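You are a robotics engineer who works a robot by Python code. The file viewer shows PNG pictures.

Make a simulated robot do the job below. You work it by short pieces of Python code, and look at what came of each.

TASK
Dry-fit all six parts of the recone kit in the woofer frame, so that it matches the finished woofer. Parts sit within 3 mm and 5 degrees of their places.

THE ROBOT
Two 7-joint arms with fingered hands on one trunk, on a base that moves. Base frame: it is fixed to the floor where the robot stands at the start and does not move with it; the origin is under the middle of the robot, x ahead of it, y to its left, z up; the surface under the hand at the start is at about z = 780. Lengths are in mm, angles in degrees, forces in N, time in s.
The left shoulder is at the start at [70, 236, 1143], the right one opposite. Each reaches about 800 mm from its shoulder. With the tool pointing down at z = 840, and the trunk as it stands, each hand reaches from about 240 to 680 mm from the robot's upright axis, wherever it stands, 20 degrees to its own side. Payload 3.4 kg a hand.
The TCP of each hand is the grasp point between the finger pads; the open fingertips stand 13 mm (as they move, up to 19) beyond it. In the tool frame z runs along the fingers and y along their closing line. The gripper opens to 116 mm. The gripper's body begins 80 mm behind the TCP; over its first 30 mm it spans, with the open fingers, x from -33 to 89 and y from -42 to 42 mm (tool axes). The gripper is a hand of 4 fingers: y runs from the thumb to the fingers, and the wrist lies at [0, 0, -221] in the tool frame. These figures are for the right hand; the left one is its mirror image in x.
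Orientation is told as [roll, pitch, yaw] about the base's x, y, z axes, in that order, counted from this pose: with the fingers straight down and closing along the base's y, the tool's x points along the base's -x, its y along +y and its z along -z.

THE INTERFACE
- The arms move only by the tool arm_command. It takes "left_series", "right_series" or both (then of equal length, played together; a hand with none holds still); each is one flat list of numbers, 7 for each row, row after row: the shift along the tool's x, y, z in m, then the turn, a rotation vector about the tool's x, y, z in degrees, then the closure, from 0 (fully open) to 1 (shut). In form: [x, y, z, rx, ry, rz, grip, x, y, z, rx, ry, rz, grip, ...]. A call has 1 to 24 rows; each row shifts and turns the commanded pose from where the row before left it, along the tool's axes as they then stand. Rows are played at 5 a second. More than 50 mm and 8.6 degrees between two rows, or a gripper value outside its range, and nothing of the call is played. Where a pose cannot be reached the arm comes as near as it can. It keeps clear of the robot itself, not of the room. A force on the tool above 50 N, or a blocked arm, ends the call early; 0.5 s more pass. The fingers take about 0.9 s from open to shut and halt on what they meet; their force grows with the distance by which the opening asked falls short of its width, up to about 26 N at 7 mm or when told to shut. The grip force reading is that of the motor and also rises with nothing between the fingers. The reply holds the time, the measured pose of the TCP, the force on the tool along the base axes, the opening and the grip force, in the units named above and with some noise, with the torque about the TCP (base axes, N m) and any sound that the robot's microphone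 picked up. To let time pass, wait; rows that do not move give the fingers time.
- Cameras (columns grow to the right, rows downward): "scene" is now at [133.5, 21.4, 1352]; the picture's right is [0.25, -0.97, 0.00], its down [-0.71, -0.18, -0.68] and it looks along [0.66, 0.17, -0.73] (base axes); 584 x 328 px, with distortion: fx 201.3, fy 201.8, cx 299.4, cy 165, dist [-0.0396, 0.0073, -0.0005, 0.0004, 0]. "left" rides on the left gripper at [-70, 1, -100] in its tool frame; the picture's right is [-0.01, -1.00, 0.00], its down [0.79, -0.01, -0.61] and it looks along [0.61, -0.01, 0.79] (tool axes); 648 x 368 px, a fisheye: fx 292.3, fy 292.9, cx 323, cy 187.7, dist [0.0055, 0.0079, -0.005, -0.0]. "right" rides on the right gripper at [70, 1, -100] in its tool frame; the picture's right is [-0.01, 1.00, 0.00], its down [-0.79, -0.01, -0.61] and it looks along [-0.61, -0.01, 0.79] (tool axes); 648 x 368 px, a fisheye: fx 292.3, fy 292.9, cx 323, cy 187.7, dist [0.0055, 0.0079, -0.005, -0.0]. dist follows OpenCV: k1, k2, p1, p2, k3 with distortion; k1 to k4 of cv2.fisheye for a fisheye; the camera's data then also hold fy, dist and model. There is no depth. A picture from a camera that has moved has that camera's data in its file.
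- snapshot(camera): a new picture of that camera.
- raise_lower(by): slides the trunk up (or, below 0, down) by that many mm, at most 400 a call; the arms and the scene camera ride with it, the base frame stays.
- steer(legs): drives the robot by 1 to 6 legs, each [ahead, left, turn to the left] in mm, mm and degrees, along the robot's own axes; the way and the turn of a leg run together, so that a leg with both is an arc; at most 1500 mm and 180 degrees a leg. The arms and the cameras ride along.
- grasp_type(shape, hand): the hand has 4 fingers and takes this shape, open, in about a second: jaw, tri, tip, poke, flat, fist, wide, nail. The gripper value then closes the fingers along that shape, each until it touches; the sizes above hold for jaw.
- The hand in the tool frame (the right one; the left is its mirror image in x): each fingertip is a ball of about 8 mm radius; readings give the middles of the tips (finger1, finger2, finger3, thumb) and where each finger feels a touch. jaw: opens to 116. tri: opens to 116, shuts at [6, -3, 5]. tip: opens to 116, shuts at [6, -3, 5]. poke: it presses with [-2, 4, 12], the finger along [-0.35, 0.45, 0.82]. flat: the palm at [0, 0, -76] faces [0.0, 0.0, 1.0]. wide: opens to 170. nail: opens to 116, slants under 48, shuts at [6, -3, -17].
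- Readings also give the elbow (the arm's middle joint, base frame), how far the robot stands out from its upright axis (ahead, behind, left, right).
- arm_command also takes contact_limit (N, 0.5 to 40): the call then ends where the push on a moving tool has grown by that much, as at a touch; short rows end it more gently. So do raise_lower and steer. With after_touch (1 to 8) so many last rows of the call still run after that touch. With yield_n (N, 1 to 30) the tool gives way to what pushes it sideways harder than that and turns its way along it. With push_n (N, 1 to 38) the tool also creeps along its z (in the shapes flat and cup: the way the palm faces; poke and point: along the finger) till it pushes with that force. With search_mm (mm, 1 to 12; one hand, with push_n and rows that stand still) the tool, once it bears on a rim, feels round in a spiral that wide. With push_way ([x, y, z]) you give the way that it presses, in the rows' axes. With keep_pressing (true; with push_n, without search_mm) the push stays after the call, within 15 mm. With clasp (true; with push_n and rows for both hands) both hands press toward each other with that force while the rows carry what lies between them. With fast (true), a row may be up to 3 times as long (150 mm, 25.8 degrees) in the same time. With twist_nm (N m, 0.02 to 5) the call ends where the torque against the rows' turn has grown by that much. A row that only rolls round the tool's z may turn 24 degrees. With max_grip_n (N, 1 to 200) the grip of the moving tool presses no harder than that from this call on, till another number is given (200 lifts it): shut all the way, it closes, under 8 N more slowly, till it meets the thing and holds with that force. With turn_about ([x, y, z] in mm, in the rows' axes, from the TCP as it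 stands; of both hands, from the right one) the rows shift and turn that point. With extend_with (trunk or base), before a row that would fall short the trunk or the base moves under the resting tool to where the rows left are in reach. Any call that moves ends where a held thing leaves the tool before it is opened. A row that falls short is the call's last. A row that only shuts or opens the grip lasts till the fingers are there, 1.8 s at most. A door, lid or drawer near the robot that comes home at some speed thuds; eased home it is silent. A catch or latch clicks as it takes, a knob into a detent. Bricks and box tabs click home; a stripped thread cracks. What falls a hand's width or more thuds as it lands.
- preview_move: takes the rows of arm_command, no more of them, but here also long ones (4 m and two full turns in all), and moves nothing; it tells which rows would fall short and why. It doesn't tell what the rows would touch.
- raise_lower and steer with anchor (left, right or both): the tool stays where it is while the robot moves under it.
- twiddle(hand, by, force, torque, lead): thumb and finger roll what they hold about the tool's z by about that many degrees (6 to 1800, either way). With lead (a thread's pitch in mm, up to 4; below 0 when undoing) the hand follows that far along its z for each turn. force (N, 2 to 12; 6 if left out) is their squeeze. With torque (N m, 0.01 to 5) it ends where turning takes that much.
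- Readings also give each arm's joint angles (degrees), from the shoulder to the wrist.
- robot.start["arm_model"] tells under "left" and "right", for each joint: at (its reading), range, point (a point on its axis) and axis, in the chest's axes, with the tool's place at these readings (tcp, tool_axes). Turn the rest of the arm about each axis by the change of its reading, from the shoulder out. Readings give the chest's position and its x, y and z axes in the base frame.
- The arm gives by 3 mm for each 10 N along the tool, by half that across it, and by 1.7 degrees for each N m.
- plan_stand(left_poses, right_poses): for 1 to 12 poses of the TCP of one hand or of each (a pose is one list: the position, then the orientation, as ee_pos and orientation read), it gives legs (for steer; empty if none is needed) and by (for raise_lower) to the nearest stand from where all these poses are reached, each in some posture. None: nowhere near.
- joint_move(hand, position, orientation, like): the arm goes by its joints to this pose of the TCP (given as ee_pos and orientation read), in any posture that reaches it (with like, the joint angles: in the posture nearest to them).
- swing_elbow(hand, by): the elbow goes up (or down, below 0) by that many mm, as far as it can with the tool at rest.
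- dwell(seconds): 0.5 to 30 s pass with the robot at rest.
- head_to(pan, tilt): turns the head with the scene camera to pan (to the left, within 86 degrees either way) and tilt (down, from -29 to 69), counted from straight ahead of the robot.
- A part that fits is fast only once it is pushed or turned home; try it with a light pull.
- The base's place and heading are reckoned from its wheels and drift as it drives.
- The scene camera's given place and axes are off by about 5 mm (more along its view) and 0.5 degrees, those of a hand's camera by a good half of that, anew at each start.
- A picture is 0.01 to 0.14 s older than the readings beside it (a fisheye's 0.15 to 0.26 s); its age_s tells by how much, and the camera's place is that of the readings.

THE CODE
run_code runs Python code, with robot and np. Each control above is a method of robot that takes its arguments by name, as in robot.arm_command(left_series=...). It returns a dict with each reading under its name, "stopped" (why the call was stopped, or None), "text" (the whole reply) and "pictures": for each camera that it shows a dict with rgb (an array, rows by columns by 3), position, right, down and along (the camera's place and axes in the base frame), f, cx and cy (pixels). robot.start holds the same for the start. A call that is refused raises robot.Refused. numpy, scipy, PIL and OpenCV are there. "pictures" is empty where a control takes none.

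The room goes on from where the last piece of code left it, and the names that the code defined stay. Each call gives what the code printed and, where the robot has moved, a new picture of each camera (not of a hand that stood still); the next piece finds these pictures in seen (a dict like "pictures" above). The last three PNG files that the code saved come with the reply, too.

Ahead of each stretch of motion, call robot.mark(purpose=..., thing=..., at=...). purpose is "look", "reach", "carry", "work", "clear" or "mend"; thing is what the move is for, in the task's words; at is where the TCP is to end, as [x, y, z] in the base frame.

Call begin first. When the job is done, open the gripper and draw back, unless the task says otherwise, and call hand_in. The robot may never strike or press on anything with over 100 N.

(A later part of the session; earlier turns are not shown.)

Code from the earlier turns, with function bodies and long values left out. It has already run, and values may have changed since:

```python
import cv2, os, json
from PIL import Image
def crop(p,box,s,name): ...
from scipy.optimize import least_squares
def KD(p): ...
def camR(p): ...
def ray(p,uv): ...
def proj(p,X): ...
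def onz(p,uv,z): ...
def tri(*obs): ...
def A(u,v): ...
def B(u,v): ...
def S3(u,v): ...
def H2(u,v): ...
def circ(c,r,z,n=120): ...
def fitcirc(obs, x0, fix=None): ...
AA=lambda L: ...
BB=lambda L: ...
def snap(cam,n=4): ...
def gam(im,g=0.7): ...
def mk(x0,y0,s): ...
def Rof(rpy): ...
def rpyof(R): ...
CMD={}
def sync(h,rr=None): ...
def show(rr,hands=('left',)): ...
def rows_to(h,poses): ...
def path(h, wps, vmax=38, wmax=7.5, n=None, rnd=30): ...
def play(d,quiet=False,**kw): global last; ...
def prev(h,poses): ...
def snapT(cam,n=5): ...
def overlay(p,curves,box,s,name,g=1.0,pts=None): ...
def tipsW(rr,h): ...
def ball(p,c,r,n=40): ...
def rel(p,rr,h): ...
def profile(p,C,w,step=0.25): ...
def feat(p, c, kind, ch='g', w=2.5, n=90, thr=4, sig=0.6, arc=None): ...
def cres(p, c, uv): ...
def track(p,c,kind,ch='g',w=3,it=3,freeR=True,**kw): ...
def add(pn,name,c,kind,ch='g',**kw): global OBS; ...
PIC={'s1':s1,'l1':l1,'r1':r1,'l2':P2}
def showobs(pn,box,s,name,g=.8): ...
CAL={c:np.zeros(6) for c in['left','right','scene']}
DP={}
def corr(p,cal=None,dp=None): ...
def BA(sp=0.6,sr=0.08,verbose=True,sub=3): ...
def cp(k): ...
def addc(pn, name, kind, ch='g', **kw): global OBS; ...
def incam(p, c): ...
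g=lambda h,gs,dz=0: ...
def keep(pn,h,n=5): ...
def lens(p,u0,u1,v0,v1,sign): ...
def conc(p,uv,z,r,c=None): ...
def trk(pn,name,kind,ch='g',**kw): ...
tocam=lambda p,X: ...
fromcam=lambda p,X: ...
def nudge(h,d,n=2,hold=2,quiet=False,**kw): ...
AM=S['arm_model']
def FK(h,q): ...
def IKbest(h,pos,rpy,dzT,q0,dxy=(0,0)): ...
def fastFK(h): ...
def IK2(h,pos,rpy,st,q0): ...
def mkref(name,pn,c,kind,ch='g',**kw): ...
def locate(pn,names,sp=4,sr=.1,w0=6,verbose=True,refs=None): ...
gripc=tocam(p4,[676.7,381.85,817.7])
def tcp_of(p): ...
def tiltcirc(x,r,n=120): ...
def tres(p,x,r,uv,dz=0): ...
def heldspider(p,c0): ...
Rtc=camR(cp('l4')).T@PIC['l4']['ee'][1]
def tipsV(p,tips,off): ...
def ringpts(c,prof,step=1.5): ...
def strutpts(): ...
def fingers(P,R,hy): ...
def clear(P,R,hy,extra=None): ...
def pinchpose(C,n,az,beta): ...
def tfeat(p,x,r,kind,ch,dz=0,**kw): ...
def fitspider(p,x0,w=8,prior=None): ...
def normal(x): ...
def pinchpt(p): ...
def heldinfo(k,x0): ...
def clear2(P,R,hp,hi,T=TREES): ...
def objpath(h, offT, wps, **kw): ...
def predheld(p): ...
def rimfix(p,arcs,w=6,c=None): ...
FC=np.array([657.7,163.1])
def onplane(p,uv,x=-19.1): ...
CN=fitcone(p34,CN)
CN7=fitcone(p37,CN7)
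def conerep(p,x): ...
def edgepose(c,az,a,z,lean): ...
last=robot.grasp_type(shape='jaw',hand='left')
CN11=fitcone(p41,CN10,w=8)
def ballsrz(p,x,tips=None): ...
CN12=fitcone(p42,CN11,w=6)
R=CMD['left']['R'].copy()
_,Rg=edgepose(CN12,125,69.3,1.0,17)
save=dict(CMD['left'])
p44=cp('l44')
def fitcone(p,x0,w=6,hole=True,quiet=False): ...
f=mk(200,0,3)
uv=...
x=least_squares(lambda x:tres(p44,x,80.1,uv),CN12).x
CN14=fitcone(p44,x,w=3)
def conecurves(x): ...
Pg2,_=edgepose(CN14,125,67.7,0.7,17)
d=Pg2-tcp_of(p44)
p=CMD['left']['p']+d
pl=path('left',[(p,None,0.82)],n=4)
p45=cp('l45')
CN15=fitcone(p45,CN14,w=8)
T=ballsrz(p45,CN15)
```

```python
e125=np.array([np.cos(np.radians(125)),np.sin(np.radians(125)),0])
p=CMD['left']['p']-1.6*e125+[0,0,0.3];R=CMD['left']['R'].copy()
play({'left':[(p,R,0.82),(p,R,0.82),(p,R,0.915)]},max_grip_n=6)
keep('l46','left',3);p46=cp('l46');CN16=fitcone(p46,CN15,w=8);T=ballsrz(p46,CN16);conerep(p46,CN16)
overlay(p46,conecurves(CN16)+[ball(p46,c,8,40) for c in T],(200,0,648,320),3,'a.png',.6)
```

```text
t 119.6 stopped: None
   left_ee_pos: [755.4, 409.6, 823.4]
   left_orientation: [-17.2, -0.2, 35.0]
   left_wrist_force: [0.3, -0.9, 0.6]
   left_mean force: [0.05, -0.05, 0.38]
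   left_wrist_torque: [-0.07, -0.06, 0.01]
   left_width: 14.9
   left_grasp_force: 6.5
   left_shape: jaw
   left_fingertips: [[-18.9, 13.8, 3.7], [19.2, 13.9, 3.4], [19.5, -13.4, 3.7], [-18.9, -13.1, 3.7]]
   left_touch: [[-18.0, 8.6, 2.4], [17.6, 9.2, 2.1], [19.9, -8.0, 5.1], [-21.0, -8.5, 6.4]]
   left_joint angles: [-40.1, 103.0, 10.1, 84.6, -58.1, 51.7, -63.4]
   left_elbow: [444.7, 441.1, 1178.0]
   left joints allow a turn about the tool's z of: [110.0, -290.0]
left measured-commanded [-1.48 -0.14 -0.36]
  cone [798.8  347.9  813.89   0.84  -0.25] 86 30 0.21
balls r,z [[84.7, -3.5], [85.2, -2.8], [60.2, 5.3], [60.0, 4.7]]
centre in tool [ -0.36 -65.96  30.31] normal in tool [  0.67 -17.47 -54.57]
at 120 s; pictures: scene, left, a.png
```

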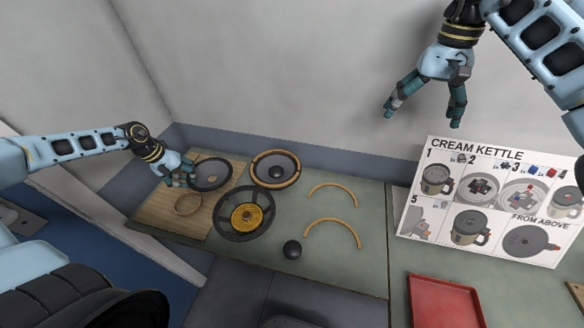

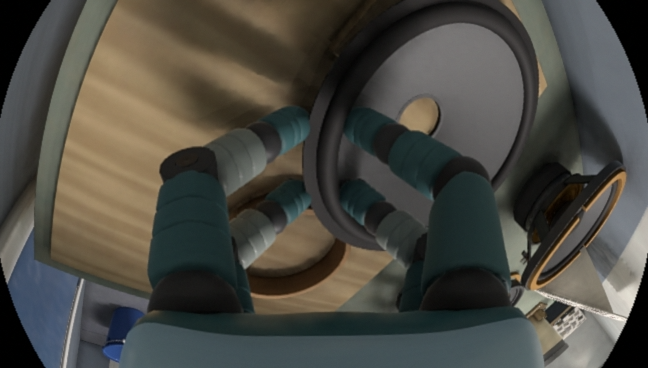

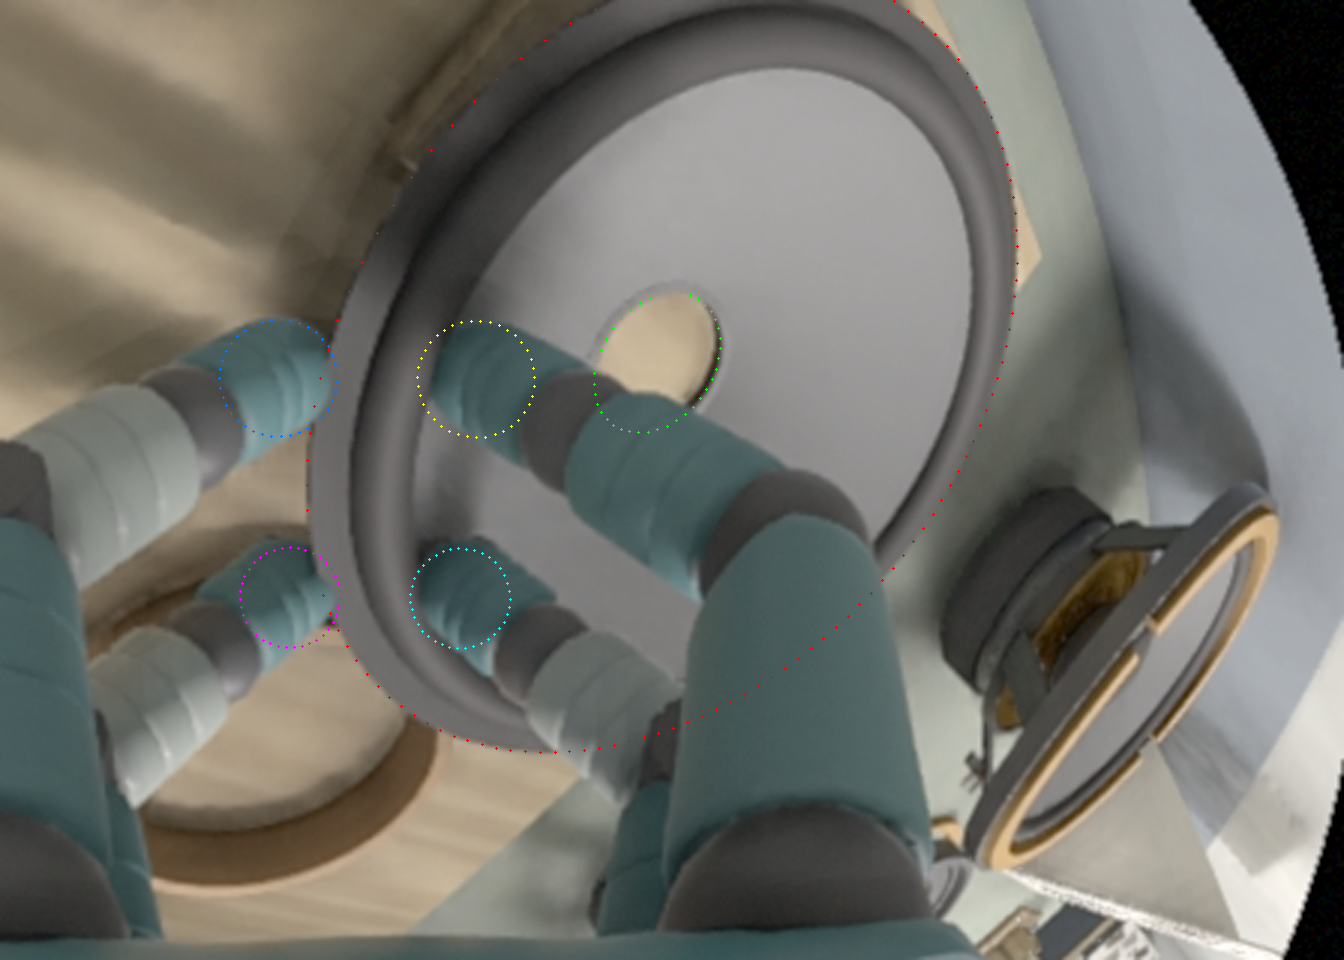

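```python
import inspect
p=keep('l47','left');Image.fromarray(p['rgb']).resize((1296,736),Image.LANCZOS).save('a.png')
s,_=snapT('scene',5);Image.fromarray(s['rgb']).resize((1460,820),Image.LANCZOS).save('b.png')
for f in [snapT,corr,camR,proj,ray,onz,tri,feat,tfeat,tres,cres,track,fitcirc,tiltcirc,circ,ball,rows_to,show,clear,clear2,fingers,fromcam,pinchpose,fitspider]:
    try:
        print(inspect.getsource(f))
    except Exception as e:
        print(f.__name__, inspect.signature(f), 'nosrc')
print(CAL,DP,gripc,Rtc, list(PIC))
```

```text
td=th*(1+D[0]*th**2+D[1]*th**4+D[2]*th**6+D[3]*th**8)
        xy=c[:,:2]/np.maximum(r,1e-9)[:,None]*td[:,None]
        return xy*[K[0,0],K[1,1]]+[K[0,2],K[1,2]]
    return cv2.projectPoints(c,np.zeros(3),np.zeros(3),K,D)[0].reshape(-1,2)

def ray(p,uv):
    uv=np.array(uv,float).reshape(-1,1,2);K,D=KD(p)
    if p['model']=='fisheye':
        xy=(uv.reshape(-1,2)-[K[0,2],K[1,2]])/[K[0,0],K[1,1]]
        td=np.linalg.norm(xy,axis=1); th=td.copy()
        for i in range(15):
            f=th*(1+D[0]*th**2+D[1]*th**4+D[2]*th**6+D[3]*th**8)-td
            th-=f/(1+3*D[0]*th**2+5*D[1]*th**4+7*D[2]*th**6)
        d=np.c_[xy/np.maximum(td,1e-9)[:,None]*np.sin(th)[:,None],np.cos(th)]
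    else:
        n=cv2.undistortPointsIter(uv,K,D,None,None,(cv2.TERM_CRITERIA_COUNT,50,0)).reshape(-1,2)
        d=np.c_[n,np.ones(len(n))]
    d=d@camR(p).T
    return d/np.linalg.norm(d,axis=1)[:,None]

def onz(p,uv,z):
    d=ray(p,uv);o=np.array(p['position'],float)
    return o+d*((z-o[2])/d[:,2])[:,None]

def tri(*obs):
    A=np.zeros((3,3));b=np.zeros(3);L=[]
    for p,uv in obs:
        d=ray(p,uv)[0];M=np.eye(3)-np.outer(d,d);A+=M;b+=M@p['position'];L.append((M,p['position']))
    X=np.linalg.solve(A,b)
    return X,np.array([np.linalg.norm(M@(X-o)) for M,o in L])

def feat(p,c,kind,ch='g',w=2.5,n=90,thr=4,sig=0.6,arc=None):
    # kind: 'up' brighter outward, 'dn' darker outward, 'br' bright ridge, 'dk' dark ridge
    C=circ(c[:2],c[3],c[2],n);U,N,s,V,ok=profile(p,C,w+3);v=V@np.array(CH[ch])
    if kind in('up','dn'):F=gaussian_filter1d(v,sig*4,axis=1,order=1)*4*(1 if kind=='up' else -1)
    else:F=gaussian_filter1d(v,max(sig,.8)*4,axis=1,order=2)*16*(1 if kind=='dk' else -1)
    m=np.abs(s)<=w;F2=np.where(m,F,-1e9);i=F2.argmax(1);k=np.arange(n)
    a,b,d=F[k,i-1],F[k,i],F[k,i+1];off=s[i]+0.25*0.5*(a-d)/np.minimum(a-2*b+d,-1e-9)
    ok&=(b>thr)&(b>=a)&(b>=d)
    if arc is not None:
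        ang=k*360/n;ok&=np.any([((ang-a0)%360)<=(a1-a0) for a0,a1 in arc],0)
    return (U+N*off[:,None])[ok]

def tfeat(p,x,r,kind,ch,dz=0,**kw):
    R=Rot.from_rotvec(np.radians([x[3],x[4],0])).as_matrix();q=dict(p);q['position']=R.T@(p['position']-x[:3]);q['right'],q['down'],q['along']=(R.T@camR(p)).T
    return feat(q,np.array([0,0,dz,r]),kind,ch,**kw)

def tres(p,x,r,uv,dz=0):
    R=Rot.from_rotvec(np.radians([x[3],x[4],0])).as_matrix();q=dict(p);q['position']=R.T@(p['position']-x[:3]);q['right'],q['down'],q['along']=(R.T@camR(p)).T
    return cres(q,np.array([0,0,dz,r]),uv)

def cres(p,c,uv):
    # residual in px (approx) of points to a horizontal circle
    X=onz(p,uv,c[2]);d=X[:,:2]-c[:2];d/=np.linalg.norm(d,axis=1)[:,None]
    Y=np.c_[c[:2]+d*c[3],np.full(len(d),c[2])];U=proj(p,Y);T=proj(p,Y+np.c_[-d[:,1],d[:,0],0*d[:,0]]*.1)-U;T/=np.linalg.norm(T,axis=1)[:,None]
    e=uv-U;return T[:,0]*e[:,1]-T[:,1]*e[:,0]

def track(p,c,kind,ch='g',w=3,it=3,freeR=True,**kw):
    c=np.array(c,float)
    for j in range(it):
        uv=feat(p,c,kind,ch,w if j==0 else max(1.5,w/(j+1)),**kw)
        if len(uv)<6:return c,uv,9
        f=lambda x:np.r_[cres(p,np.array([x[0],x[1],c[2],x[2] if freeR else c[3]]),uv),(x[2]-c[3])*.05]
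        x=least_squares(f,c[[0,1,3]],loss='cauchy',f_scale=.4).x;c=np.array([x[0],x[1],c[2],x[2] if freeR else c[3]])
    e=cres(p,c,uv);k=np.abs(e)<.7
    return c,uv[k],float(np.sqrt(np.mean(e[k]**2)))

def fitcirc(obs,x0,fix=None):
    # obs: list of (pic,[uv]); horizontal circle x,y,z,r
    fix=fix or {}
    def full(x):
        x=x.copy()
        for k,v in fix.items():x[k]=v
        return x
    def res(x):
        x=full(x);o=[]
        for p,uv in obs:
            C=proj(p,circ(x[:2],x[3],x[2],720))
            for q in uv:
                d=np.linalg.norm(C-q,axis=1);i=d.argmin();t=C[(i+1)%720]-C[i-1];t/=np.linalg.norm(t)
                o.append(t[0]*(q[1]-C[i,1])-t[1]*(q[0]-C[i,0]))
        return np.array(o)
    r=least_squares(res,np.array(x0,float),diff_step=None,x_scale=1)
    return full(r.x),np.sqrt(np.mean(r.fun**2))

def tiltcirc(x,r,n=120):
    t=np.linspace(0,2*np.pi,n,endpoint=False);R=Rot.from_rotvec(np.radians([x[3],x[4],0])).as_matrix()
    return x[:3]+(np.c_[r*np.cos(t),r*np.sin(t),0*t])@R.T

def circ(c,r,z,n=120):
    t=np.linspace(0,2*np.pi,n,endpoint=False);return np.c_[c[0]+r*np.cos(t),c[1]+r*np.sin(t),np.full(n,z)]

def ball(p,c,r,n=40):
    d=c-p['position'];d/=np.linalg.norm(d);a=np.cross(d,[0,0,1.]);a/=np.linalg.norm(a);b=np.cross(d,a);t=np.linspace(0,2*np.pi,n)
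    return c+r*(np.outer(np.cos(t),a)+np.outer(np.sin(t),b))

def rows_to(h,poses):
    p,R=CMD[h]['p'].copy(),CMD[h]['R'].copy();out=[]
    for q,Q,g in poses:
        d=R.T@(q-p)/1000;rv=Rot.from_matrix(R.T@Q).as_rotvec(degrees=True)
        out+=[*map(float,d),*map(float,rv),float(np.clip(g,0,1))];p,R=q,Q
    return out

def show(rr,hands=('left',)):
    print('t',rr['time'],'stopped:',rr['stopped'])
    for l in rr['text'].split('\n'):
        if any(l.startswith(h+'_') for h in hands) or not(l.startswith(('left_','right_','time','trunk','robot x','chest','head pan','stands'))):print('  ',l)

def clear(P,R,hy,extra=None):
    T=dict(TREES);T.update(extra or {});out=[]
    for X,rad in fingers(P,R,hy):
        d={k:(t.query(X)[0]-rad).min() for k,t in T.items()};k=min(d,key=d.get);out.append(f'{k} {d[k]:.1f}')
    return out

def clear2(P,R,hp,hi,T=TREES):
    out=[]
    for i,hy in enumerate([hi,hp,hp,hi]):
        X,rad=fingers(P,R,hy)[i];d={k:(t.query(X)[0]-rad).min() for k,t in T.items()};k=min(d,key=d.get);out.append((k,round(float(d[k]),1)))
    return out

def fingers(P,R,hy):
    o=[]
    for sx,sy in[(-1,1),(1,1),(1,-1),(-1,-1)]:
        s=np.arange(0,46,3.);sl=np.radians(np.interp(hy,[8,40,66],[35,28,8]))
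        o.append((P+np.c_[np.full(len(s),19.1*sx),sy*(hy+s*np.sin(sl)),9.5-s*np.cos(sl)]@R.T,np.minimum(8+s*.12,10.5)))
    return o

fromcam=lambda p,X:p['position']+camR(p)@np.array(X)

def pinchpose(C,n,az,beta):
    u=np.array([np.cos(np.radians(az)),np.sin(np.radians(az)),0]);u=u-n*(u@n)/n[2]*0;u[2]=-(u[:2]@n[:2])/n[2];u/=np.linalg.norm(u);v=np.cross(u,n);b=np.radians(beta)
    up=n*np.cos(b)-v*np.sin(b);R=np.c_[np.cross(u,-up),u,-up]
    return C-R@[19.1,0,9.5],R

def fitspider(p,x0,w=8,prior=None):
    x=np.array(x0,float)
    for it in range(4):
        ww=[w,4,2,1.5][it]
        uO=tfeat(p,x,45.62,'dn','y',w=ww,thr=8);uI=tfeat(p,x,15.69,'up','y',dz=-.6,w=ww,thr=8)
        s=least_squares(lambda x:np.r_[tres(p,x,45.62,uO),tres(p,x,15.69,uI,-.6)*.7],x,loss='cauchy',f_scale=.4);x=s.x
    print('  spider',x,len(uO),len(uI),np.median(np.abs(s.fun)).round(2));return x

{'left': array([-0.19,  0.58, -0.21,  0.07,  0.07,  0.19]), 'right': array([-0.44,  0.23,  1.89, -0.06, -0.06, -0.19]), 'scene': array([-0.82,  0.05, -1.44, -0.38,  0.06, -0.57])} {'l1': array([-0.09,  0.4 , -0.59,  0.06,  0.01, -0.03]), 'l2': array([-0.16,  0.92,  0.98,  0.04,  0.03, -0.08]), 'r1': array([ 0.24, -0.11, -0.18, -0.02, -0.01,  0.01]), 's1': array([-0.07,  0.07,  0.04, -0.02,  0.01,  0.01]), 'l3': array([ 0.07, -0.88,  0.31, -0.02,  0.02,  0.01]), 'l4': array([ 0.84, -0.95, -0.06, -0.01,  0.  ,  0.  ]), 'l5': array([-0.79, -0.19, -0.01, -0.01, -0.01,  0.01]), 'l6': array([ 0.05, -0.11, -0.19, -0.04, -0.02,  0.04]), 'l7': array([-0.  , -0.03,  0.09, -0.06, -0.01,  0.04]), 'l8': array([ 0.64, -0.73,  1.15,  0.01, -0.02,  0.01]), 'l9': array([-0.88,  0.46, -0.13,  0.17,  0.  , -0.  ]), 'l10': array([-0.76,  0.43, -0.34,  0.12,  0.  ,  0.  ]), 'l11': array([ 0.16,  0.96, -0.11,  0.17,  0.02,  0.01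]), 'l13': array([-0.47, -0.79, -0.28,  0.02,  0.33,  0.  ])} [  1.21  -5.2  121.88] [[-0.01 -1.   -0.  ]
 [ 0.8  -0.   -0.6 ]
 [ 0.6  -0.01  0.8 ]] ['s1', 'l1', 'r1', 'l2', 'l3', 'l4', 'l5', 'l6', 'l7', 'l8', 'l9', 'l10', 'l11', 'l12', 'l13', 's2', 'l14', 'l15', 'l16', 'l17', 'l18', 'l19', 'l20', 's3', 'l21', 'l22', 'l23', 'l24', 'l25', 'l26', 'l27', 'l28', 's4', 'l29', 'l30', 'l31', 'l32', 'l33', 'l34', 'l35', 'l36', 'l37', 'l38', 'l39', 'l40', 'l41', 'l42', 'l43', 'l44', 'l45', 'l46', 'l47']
at 120 s; pictures: a.png, b.png
```

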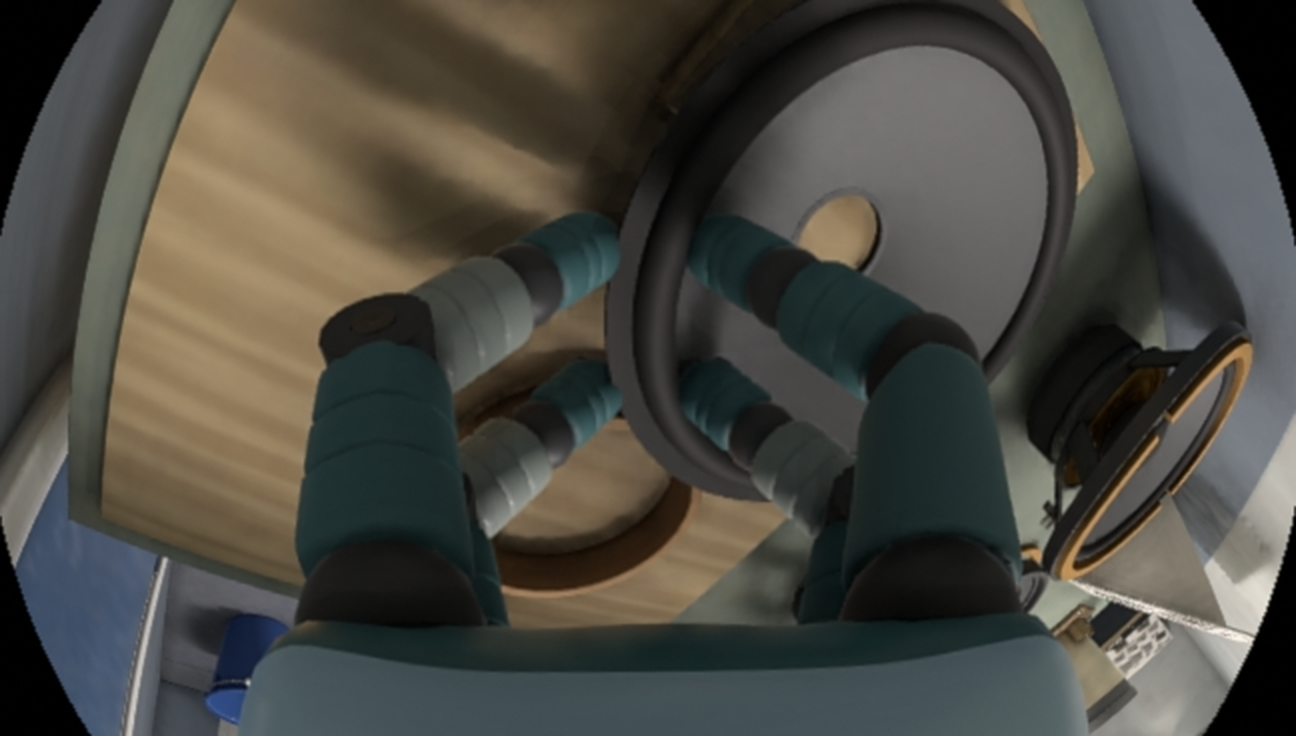

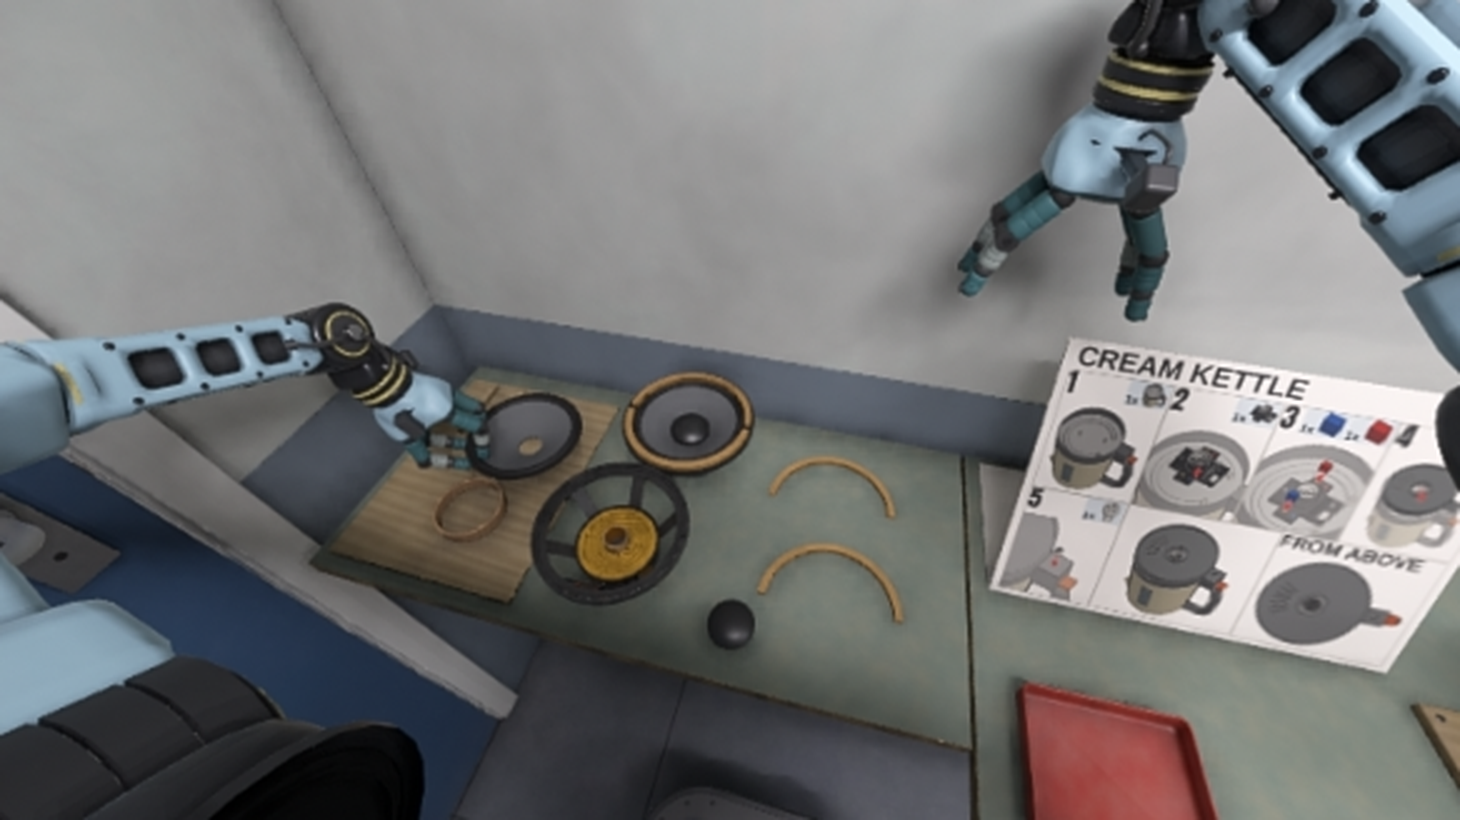

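```python
robot.mark(purpose='carry',thing='cone',at=[617,220,905])
r=nudge('left',[0,0,12],n=4,hold=3)
p=keep('l48','left');Image.fromarray(p['rgb']).resize((1296,736),Image.LANCZOS).save('a.png')
p=cp('l48')
x0=np.array(CN16,float);x0[2]+=12
CN17=fitcone(p,x0);conerep(p,CN17);ballsrz(p,CN17)
overlay(p,conecurves(CN17),(250,0,600,300),3,'b.png',0.7)
```

```text
t 121.1 stopped: None
   left_ee_pos: [757.8, 409.5, 833.9]
   left_orientation: [-17.2, -0.2, 35.0]
   left_wrist_force: [0.1, -0.2, 0.5]
   left_mean force: [0.1, 0.04, 0.28]
   left_wrist_torque: [-0.03, -0.01, -0.02]
   left_width: 13.9
   left_grasp_force: 6.1
   left_shape: jaw
   left_fingertips: [[-18.9, 12.7, 3.0], [19.2, 12.8, 3.6], [18.6, -12.9, 2.3], [-18.3, -13.1, 4.1]]
   left_touch: [[-18.0, 9.4, -0.4], [17.1, 9.1, -0.7], [21.2, -7.6, 2.8], [-21.1, -7.2, 3.2]]
   left_joint angles: [-35.9, 102.1, 8.5, 85.2, -59.7, 53.9, -62.2]
   left_elbow: [440.4, 438.6, 1179.2]
   left joints allow a turn about the tool's z of: [110.0, -280.0]
left measured-commanded [ 0.92 -0.24 -1.86]
  cone [796.24 352.12 816.28   8.45   5.83] 107 27 0.16
centre in tool [  0.18 -60.58  38.5 ] normal in tool [  0.13 -26.42 -50.85]
balls r,z [[81.6, -6.3], [81.4, -6.8], [59.8, 6.2], [58.9, 4.6]]
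at 121 s; pictures: scene, left, a.png, b.png
```

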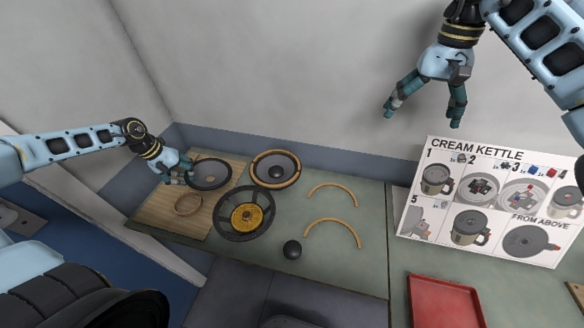

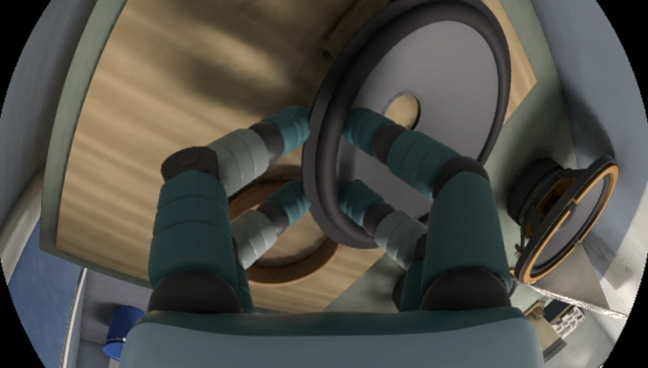

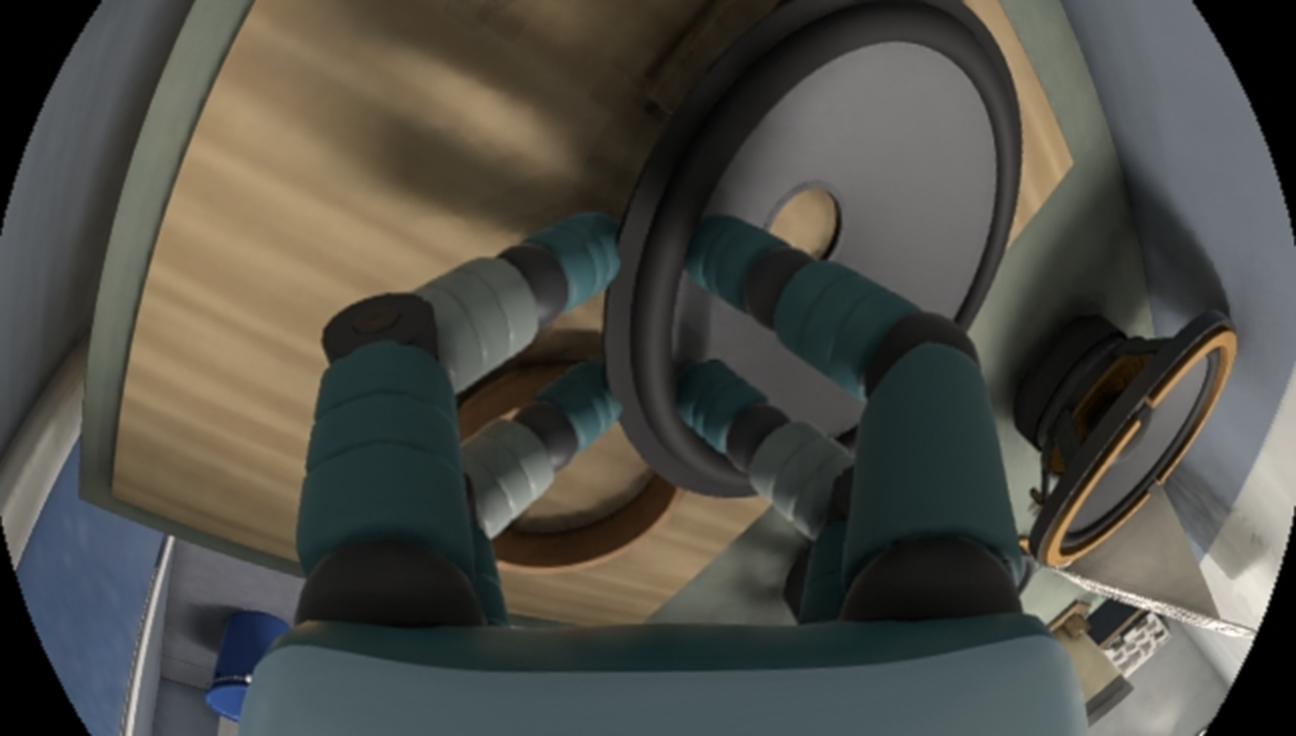

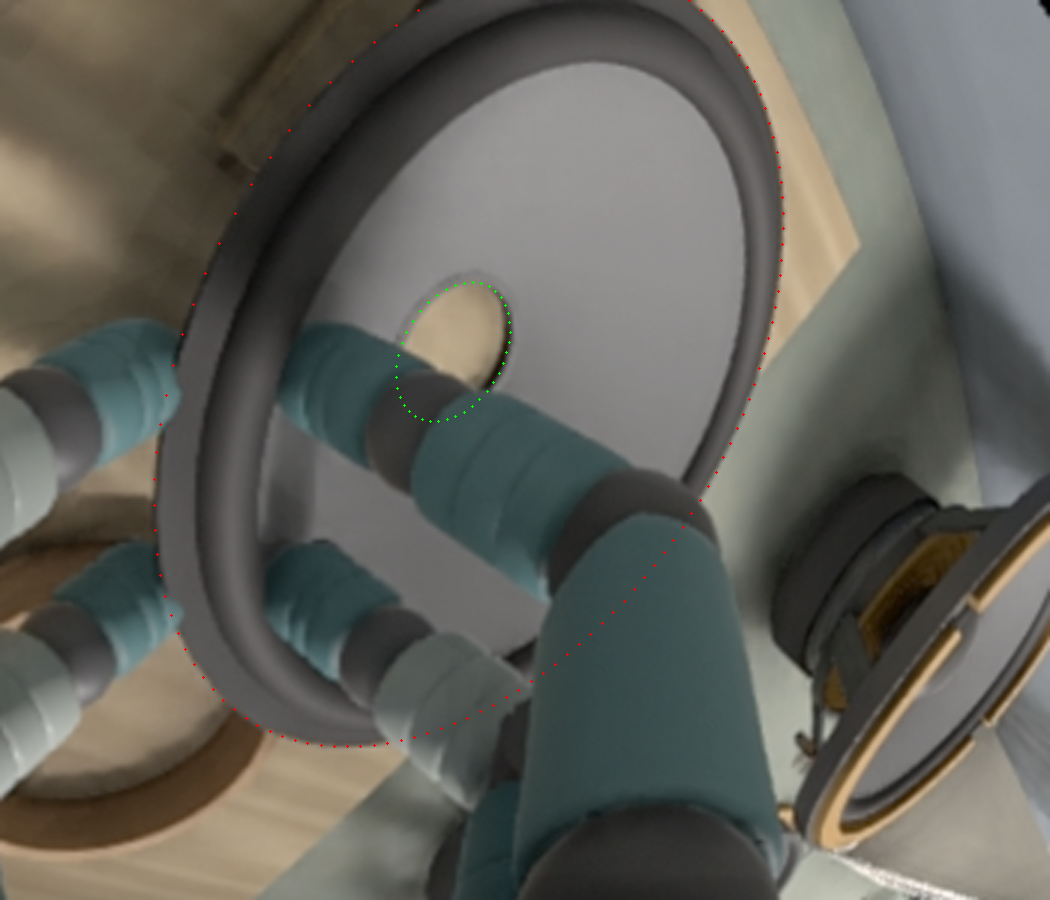

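```python
p0=CMD['left']['p'].copy();R0=CMD['left']['R'].copy()
e=np.array([np.cos(np.radians(125)),np.sin(np.radians(125)),0])
pl=[(p0+np.array([0,0,1.])*24*t-e*12*t,R0,1.0) for t in [.1,.25,.42,.6,.77,.92,1]]
r=play({'left':pl+[pl[-1]]*3},max_grip_n=6)
p=keep('l49','left');Image.fromarray(p['rgb']).resize((1296,736),Image.LANCZOS).save('a.png')
```

```text
t 123.2 stopped: None
   left_ee_pos: [763.4, 400.5, 859.1]
   left_orientation: [-17.2, -0.2, 35.0]
   left_wrist_force: [0.5, 0.0, -0.3]
   left_mean force: [0.16, -0.3, -0.06]
   left_wrist_torque: [-0.04, -0.05, 0.0]
   left_width: 12.1
   left_grasp_force: 6.0
   left_shape: jaw
   left_fingertips: [[-19.1, 9.1, 2.7], [18.8, 11.7, 3.0], [19.4, -10.1, 3.2], [-18.3, -11.7, 3.6]]
   left_touch: [[-18.4, 9.3, -6.9], [19.5, 9.7, -6.5], [20.3, -3.4, 1.3], [-19.6, -4.6, 1.1]]
   left_joint angles: [-31.6, 103.2, 7.8, 86.6, -60.3, 56.7, -59.4]
   left_elbow: [440.2, 442.1, 1186.5]
   left joints allow a turn about the tool's z of: [110.0, -280.0]
left measured-commanded [-0.37  0.59 -0.66]
at 123 s; pictures: scene, left, a.png
```

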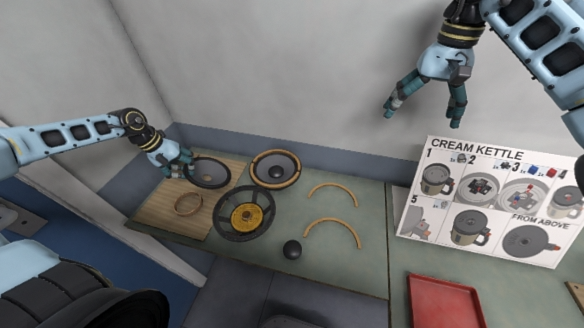

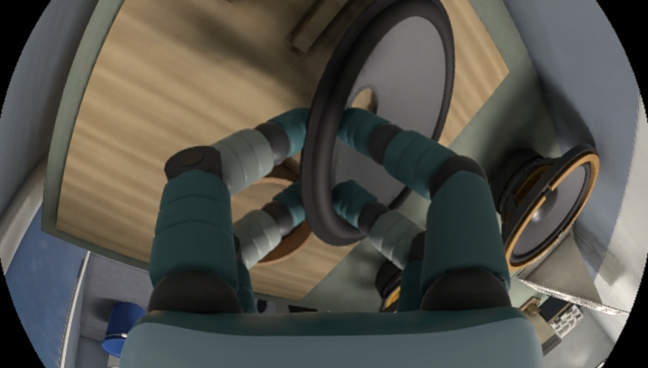

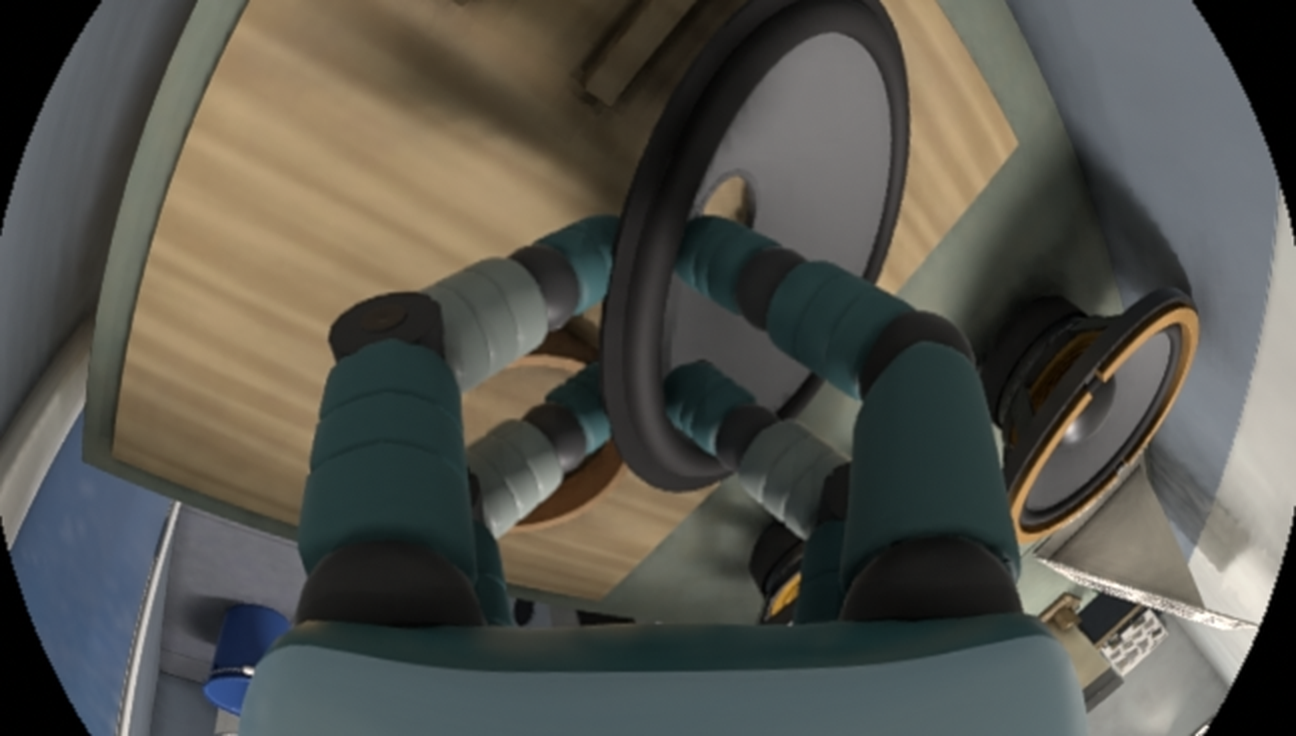

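```python
p=cp('l49')
def guesscone(p,tilt,az=125,tips=None):
    T=tipsV(p,last['left_fingertips'] if tips is None else tips,[0,0,4.5]);B=T[2:].mean(0)
    e=np.array([np.cos(np.radians(az)),np.sin(np.radians(az)),0]);t=np.radians(tilt)
    n=np.array([0,0,np.cos(t)])-e*np.sin(t);u=e*np.cos(t)+np.array([0,0,np.sin(t)])
    c=B-u*56.2-n*5.4;ax=np.cross([0,0,1.],-e)*tilt
    return np.r_[c,ax[:2]]
for t in [22,27,32]:
    x=fitcone(p,guesscone(p,t),w=8)
CN18=x;conerep(p,x);ballsrz(p,x)
n=normal(x);print('tilt',np.degrees(np.arccos(n[2])),'lowest flange',tiltcirc(x,80.1)[:,2].min()-1.5,'neck',tiltcirc(np.r_[x[:3]-n*30.5,x[3:]],16.5)[:,2].min())
overlay(p,conecurves(x),(250,0,600,300),3,'b.png',0.7)
```

```text
cone [796.68 350.04 822.46  23.77  15.83] 128 17 0.21
  cone [796.67 350.04 822.46  23.77  15.82] 127 17 0.21
  cone [796.67 350.04 822.46  23.77  15.82] 127 17 0.21
centre in tool [  1.54 -44.94  53.32] normal in tool [  0.65 -41.   -40.02]
balls r,z [[73.7, -6.7], [74.4, -8.3], [59.7, 7.1], [59.0, 7.6]]
tilt 28.553889197975284 lowest flange 782.6765322855061 neck 787.7841696530361
at 123 s; pictures: b.png
```

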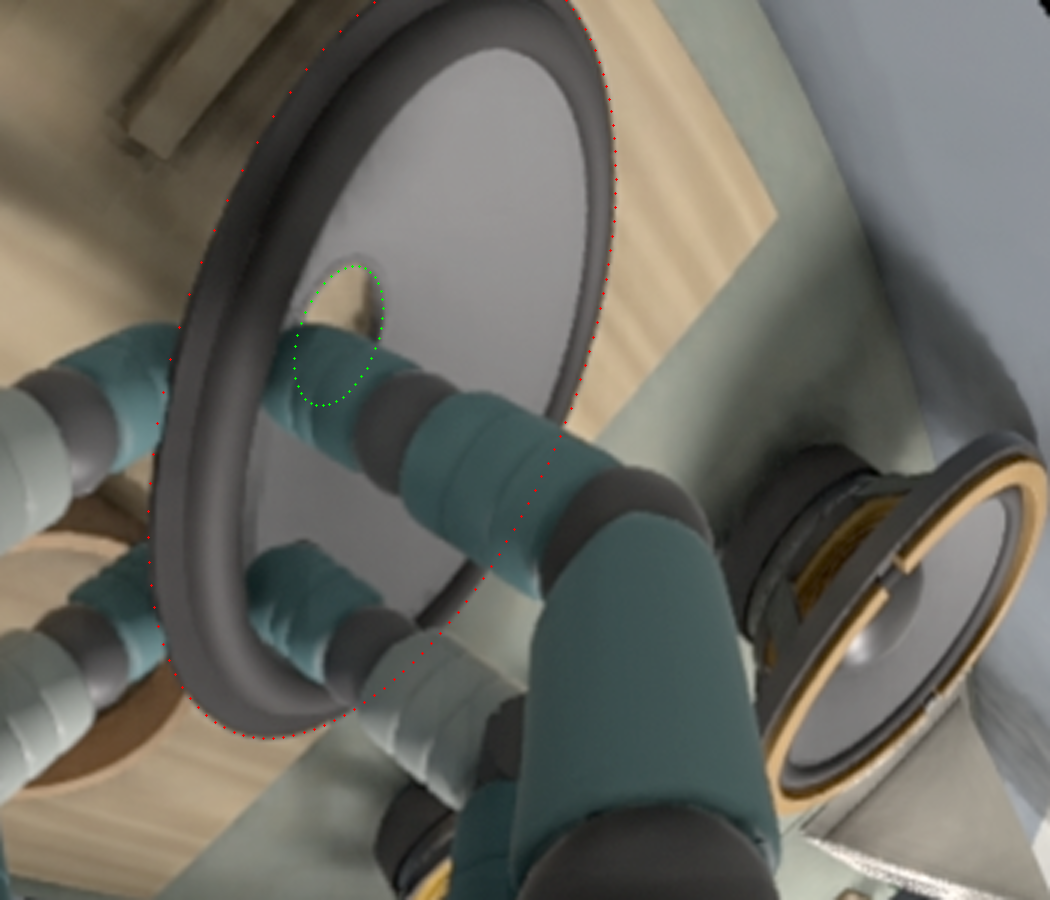

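```python
q0=last['left_joint angles'];st=(272.2,-45.8,-5,1145)
print(AM['left']['range'])
for az in [110,125,140,155,170,185]:
    for lean in [40,50,60]:
        P,R=edgepose([*FC,0],az,64,868,lean)
        q,m,el=IK2('left',P,rpyof(R),st,q0)
        print(az,lean,P.round(),np.round(rpyof(R)),q.round(),round(m,1),el.round(),'wrist',(P-R[:,2]*221).round())
```

```text
[[-66.0, 170.0], [-23.0, 147.0], [-147.0, 147.0], [2.0, 144.0], [-164.0, 164.0], [-115.0, 115.0], [-172.0, 172.0]]
110 40 [634. 229. 875.] [-18. -22.  -8.] [-48.  41.  42. 134. -91.  69. -61.] 10.1 [247. 386. 999.] wrist [ 585.  362. 1044.]
110 50 [633. 230. 874.] [-27. -26.  -4.] [-48.  36.  41. 129. -81.  67. -72.] 15.3 [235. 372. 989.] wrist [ 576.  389. 1016.]
110 60 [633. 231. 872.] [-38. -30.   1.] [-48.  34.  39. 123. -70.  66. -82.] 18.0 [230. 364. 985.] wrist [568. 410. 983.]
125 40 [618. 220. 875.] [-18. -22.   7.] [ -48.   24.   41.  145. -108.   71.  -49.] -1.4 [204. 323. 967.] wrist [ 536.  337. 1044.]
125 50 [617. 221. 874.] [-27. -26.  11.] [-48.  16.  42. 141. -98.  68. -62.] 3.1 [190. 291. 958.] wrist [ 520.  360. 1016.]
125 60 [617. 222. 872.] [-38. -30.  16.] [-48.  12.  42. 135. -87.  66. -74.] 8.8 [183. 272. 954.] wrist [507. 379. 983.]
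140 40 [604. 208. 875.] [-18. -22.  22.] [ -48.    4.   34.  156. -128.   73.  -42.] -11.7 [177. 237. 947.] wrist [ 495.  299. 1044.]
140 50 [603. 209. 874.] [-27. -26.  26.] [ -50.   -6.   37.  152. -116.   67.  -58.] -7.8 [165. 188. 951.] wrist [ 474.  317. 1016.]
140 60 [603. 209. 872.] [-38. -30.  31.] [ -53.   -9.   38.  146. -101.   61.  -71.] -2.1 [155. 175. 962.] wrist [456. 332. 983.]
155 40 [594. 193. 875.] [-18. -22.  37.] [ -55.   -9.   19.  163. -154.   67.  -33.] -19.1 [152. 167. 966.] wrist [ 466.  253. 1044.]
155 50 [593. 193. 874.] [-27. -26.  41.] [ -63.  -16.   21.  160. -137.   51.  -49.] -15.7 [ 130.  139. 1000.] wrist [ 440.  265. 1016.]
155 60 [593. 193. 872.] [-38. -30.  46.] [ -67.  -19.   22.  154. -114.   41.  -69.] -9.9 [ 123.  126. 1017.] wrist [419. 274. 983.]
170 40 [589. 175. 875.] [-18. -22.  52.] [ -52.  146.    3.  165. -176.   83.  140.] -21.1 [ 569.  315. 1263.] wrist [ 449.  200. 1044.]
170 50 [588. 175. 874.] [-27. -26.  56.] [ -74.  -26.   -5.  162. -169.   36.  -37.] -18.2 [ 121.   82. 1051.] wrist [ 421.  205. 1016.]
170 60 [587. 176. 872.] [-38. -30.  61.] [ -79.  -16.   -2.  156. -155.   16.  -39.] -12.7 [ 102.  127. 1064.] wrist [399. 209. 983.]
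185 40 [588. 157. 875.] [-18. -22.  67.] [ -68.  147.   30.  160. -149.   98.  145.] -16.3 [ 599.  300. 1211.] wrist [ 447.  145. 1044.]
185 50 [587. 157. 874.] [-27. -26.  71.] [ 101.   23. -152.  158. -156.  113.  157.] -13.7 [ 623.  254. 1172.] wrist [ 418.  142. 1016.]
185 60 [586. 157. 872.] [-38. -30.  76.] [  94.    9. -156.  152. -153.  125.  172.] -9.8 [ 634.  191. 1140.] wrist [396. 140. 983.]
at 123 s; pictures: none, as the robot has not moved
```

```python
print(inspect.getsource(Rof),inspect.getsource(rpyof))
R0=np.diag([-1.,1,-1])
print(rpyof(CMD['left']['R']))
for az in [80,90,100,110,120]:
    for lean in [40,50,60]:
        P,R=edgepose([*FC,0],az,64,868,lean)
        q,m,el=IK2('left',P,rpyof(R),st,q0)
        print(az,lean,P.round(),np.round(rpyof(R)),q.round(),round(m,1),el.round(),'wrist',(P-R[:,2]*221).round())
```

```text
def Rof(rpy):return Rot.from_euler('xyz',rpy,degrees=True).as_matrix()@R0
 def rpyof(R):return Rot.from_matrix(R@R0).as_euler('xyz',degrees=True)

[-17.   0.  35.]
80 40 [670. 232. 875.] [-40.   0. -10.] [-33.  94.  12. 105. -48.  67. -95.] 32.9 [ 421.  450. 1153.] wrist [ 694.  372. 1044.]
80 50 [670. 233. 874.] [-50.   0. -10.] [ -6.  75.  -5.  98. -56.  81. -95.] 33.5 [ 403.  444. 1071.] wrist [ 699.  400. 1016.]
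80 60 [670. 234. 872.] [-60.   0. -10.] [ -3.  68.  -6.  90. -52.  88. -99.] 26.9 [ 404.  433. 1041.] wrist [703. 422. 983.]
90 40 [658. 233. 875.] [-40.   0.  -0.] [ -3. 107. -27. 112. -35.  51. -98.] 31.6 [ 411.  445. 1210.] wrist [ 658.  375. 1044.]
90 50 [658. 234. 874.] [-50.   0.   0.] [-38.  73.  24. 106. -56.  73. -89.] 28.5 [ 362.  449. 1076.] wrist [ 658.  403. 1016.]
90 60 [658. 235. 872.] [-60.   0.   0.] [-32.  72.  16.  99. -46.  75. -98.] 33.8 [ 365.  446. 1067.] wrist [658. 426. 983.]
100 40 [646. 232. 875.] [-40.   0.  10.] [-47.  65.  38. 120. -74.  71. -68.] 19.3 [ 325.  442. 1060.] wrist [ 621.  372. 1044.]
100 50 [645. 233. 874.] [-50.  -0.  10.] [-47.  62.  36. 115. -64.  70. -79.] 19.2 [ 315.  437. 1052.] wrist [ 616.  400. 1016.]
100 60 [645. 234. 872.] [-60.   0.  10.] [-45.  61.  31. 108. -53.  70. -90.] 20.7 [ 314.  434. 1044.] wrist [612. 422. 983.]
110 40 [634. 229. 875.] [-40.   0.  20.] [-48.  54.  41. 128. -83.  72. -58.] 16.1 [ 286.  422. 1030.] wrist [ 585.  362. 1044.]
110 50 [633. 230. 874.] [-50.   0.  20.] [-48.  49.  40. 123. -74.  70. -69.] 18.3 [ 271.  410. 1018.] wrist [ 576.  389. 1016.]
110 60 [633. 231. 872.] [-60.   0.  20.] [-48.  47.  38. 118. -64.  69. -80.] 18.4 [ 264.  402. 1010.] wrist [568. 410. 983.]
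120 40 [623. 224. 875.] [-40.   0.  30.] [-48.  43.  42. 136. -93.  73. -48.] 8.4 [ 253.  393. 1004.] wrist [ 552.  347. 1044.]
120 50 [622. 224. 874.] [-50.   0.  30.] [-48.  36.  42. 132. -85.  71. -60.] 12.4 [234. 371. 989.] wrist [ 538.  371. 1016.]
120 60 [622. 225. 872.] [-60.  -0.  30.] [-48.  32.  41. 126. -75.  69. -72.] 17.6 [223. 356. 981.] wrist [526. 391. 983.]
at 123 s; pictures: none, as the robot has not moved
```

```python
ks=['l%d'%i for i in range(25,41)]
ims=[cv2.resize(gam(PIC[k]['rgb'],.7),(432,245)) for k in ks]
for im,k in zip(ims,ks):cv2.putText(im,k,(5,20),0,.7,(255,255,0),2)
Image.fromarray(np.vstack([np.hstack(ims[i*4:i*4+4]) for i in range(4)])).save('a.png')
```

```text
at 123 s; pictures: a.png
```

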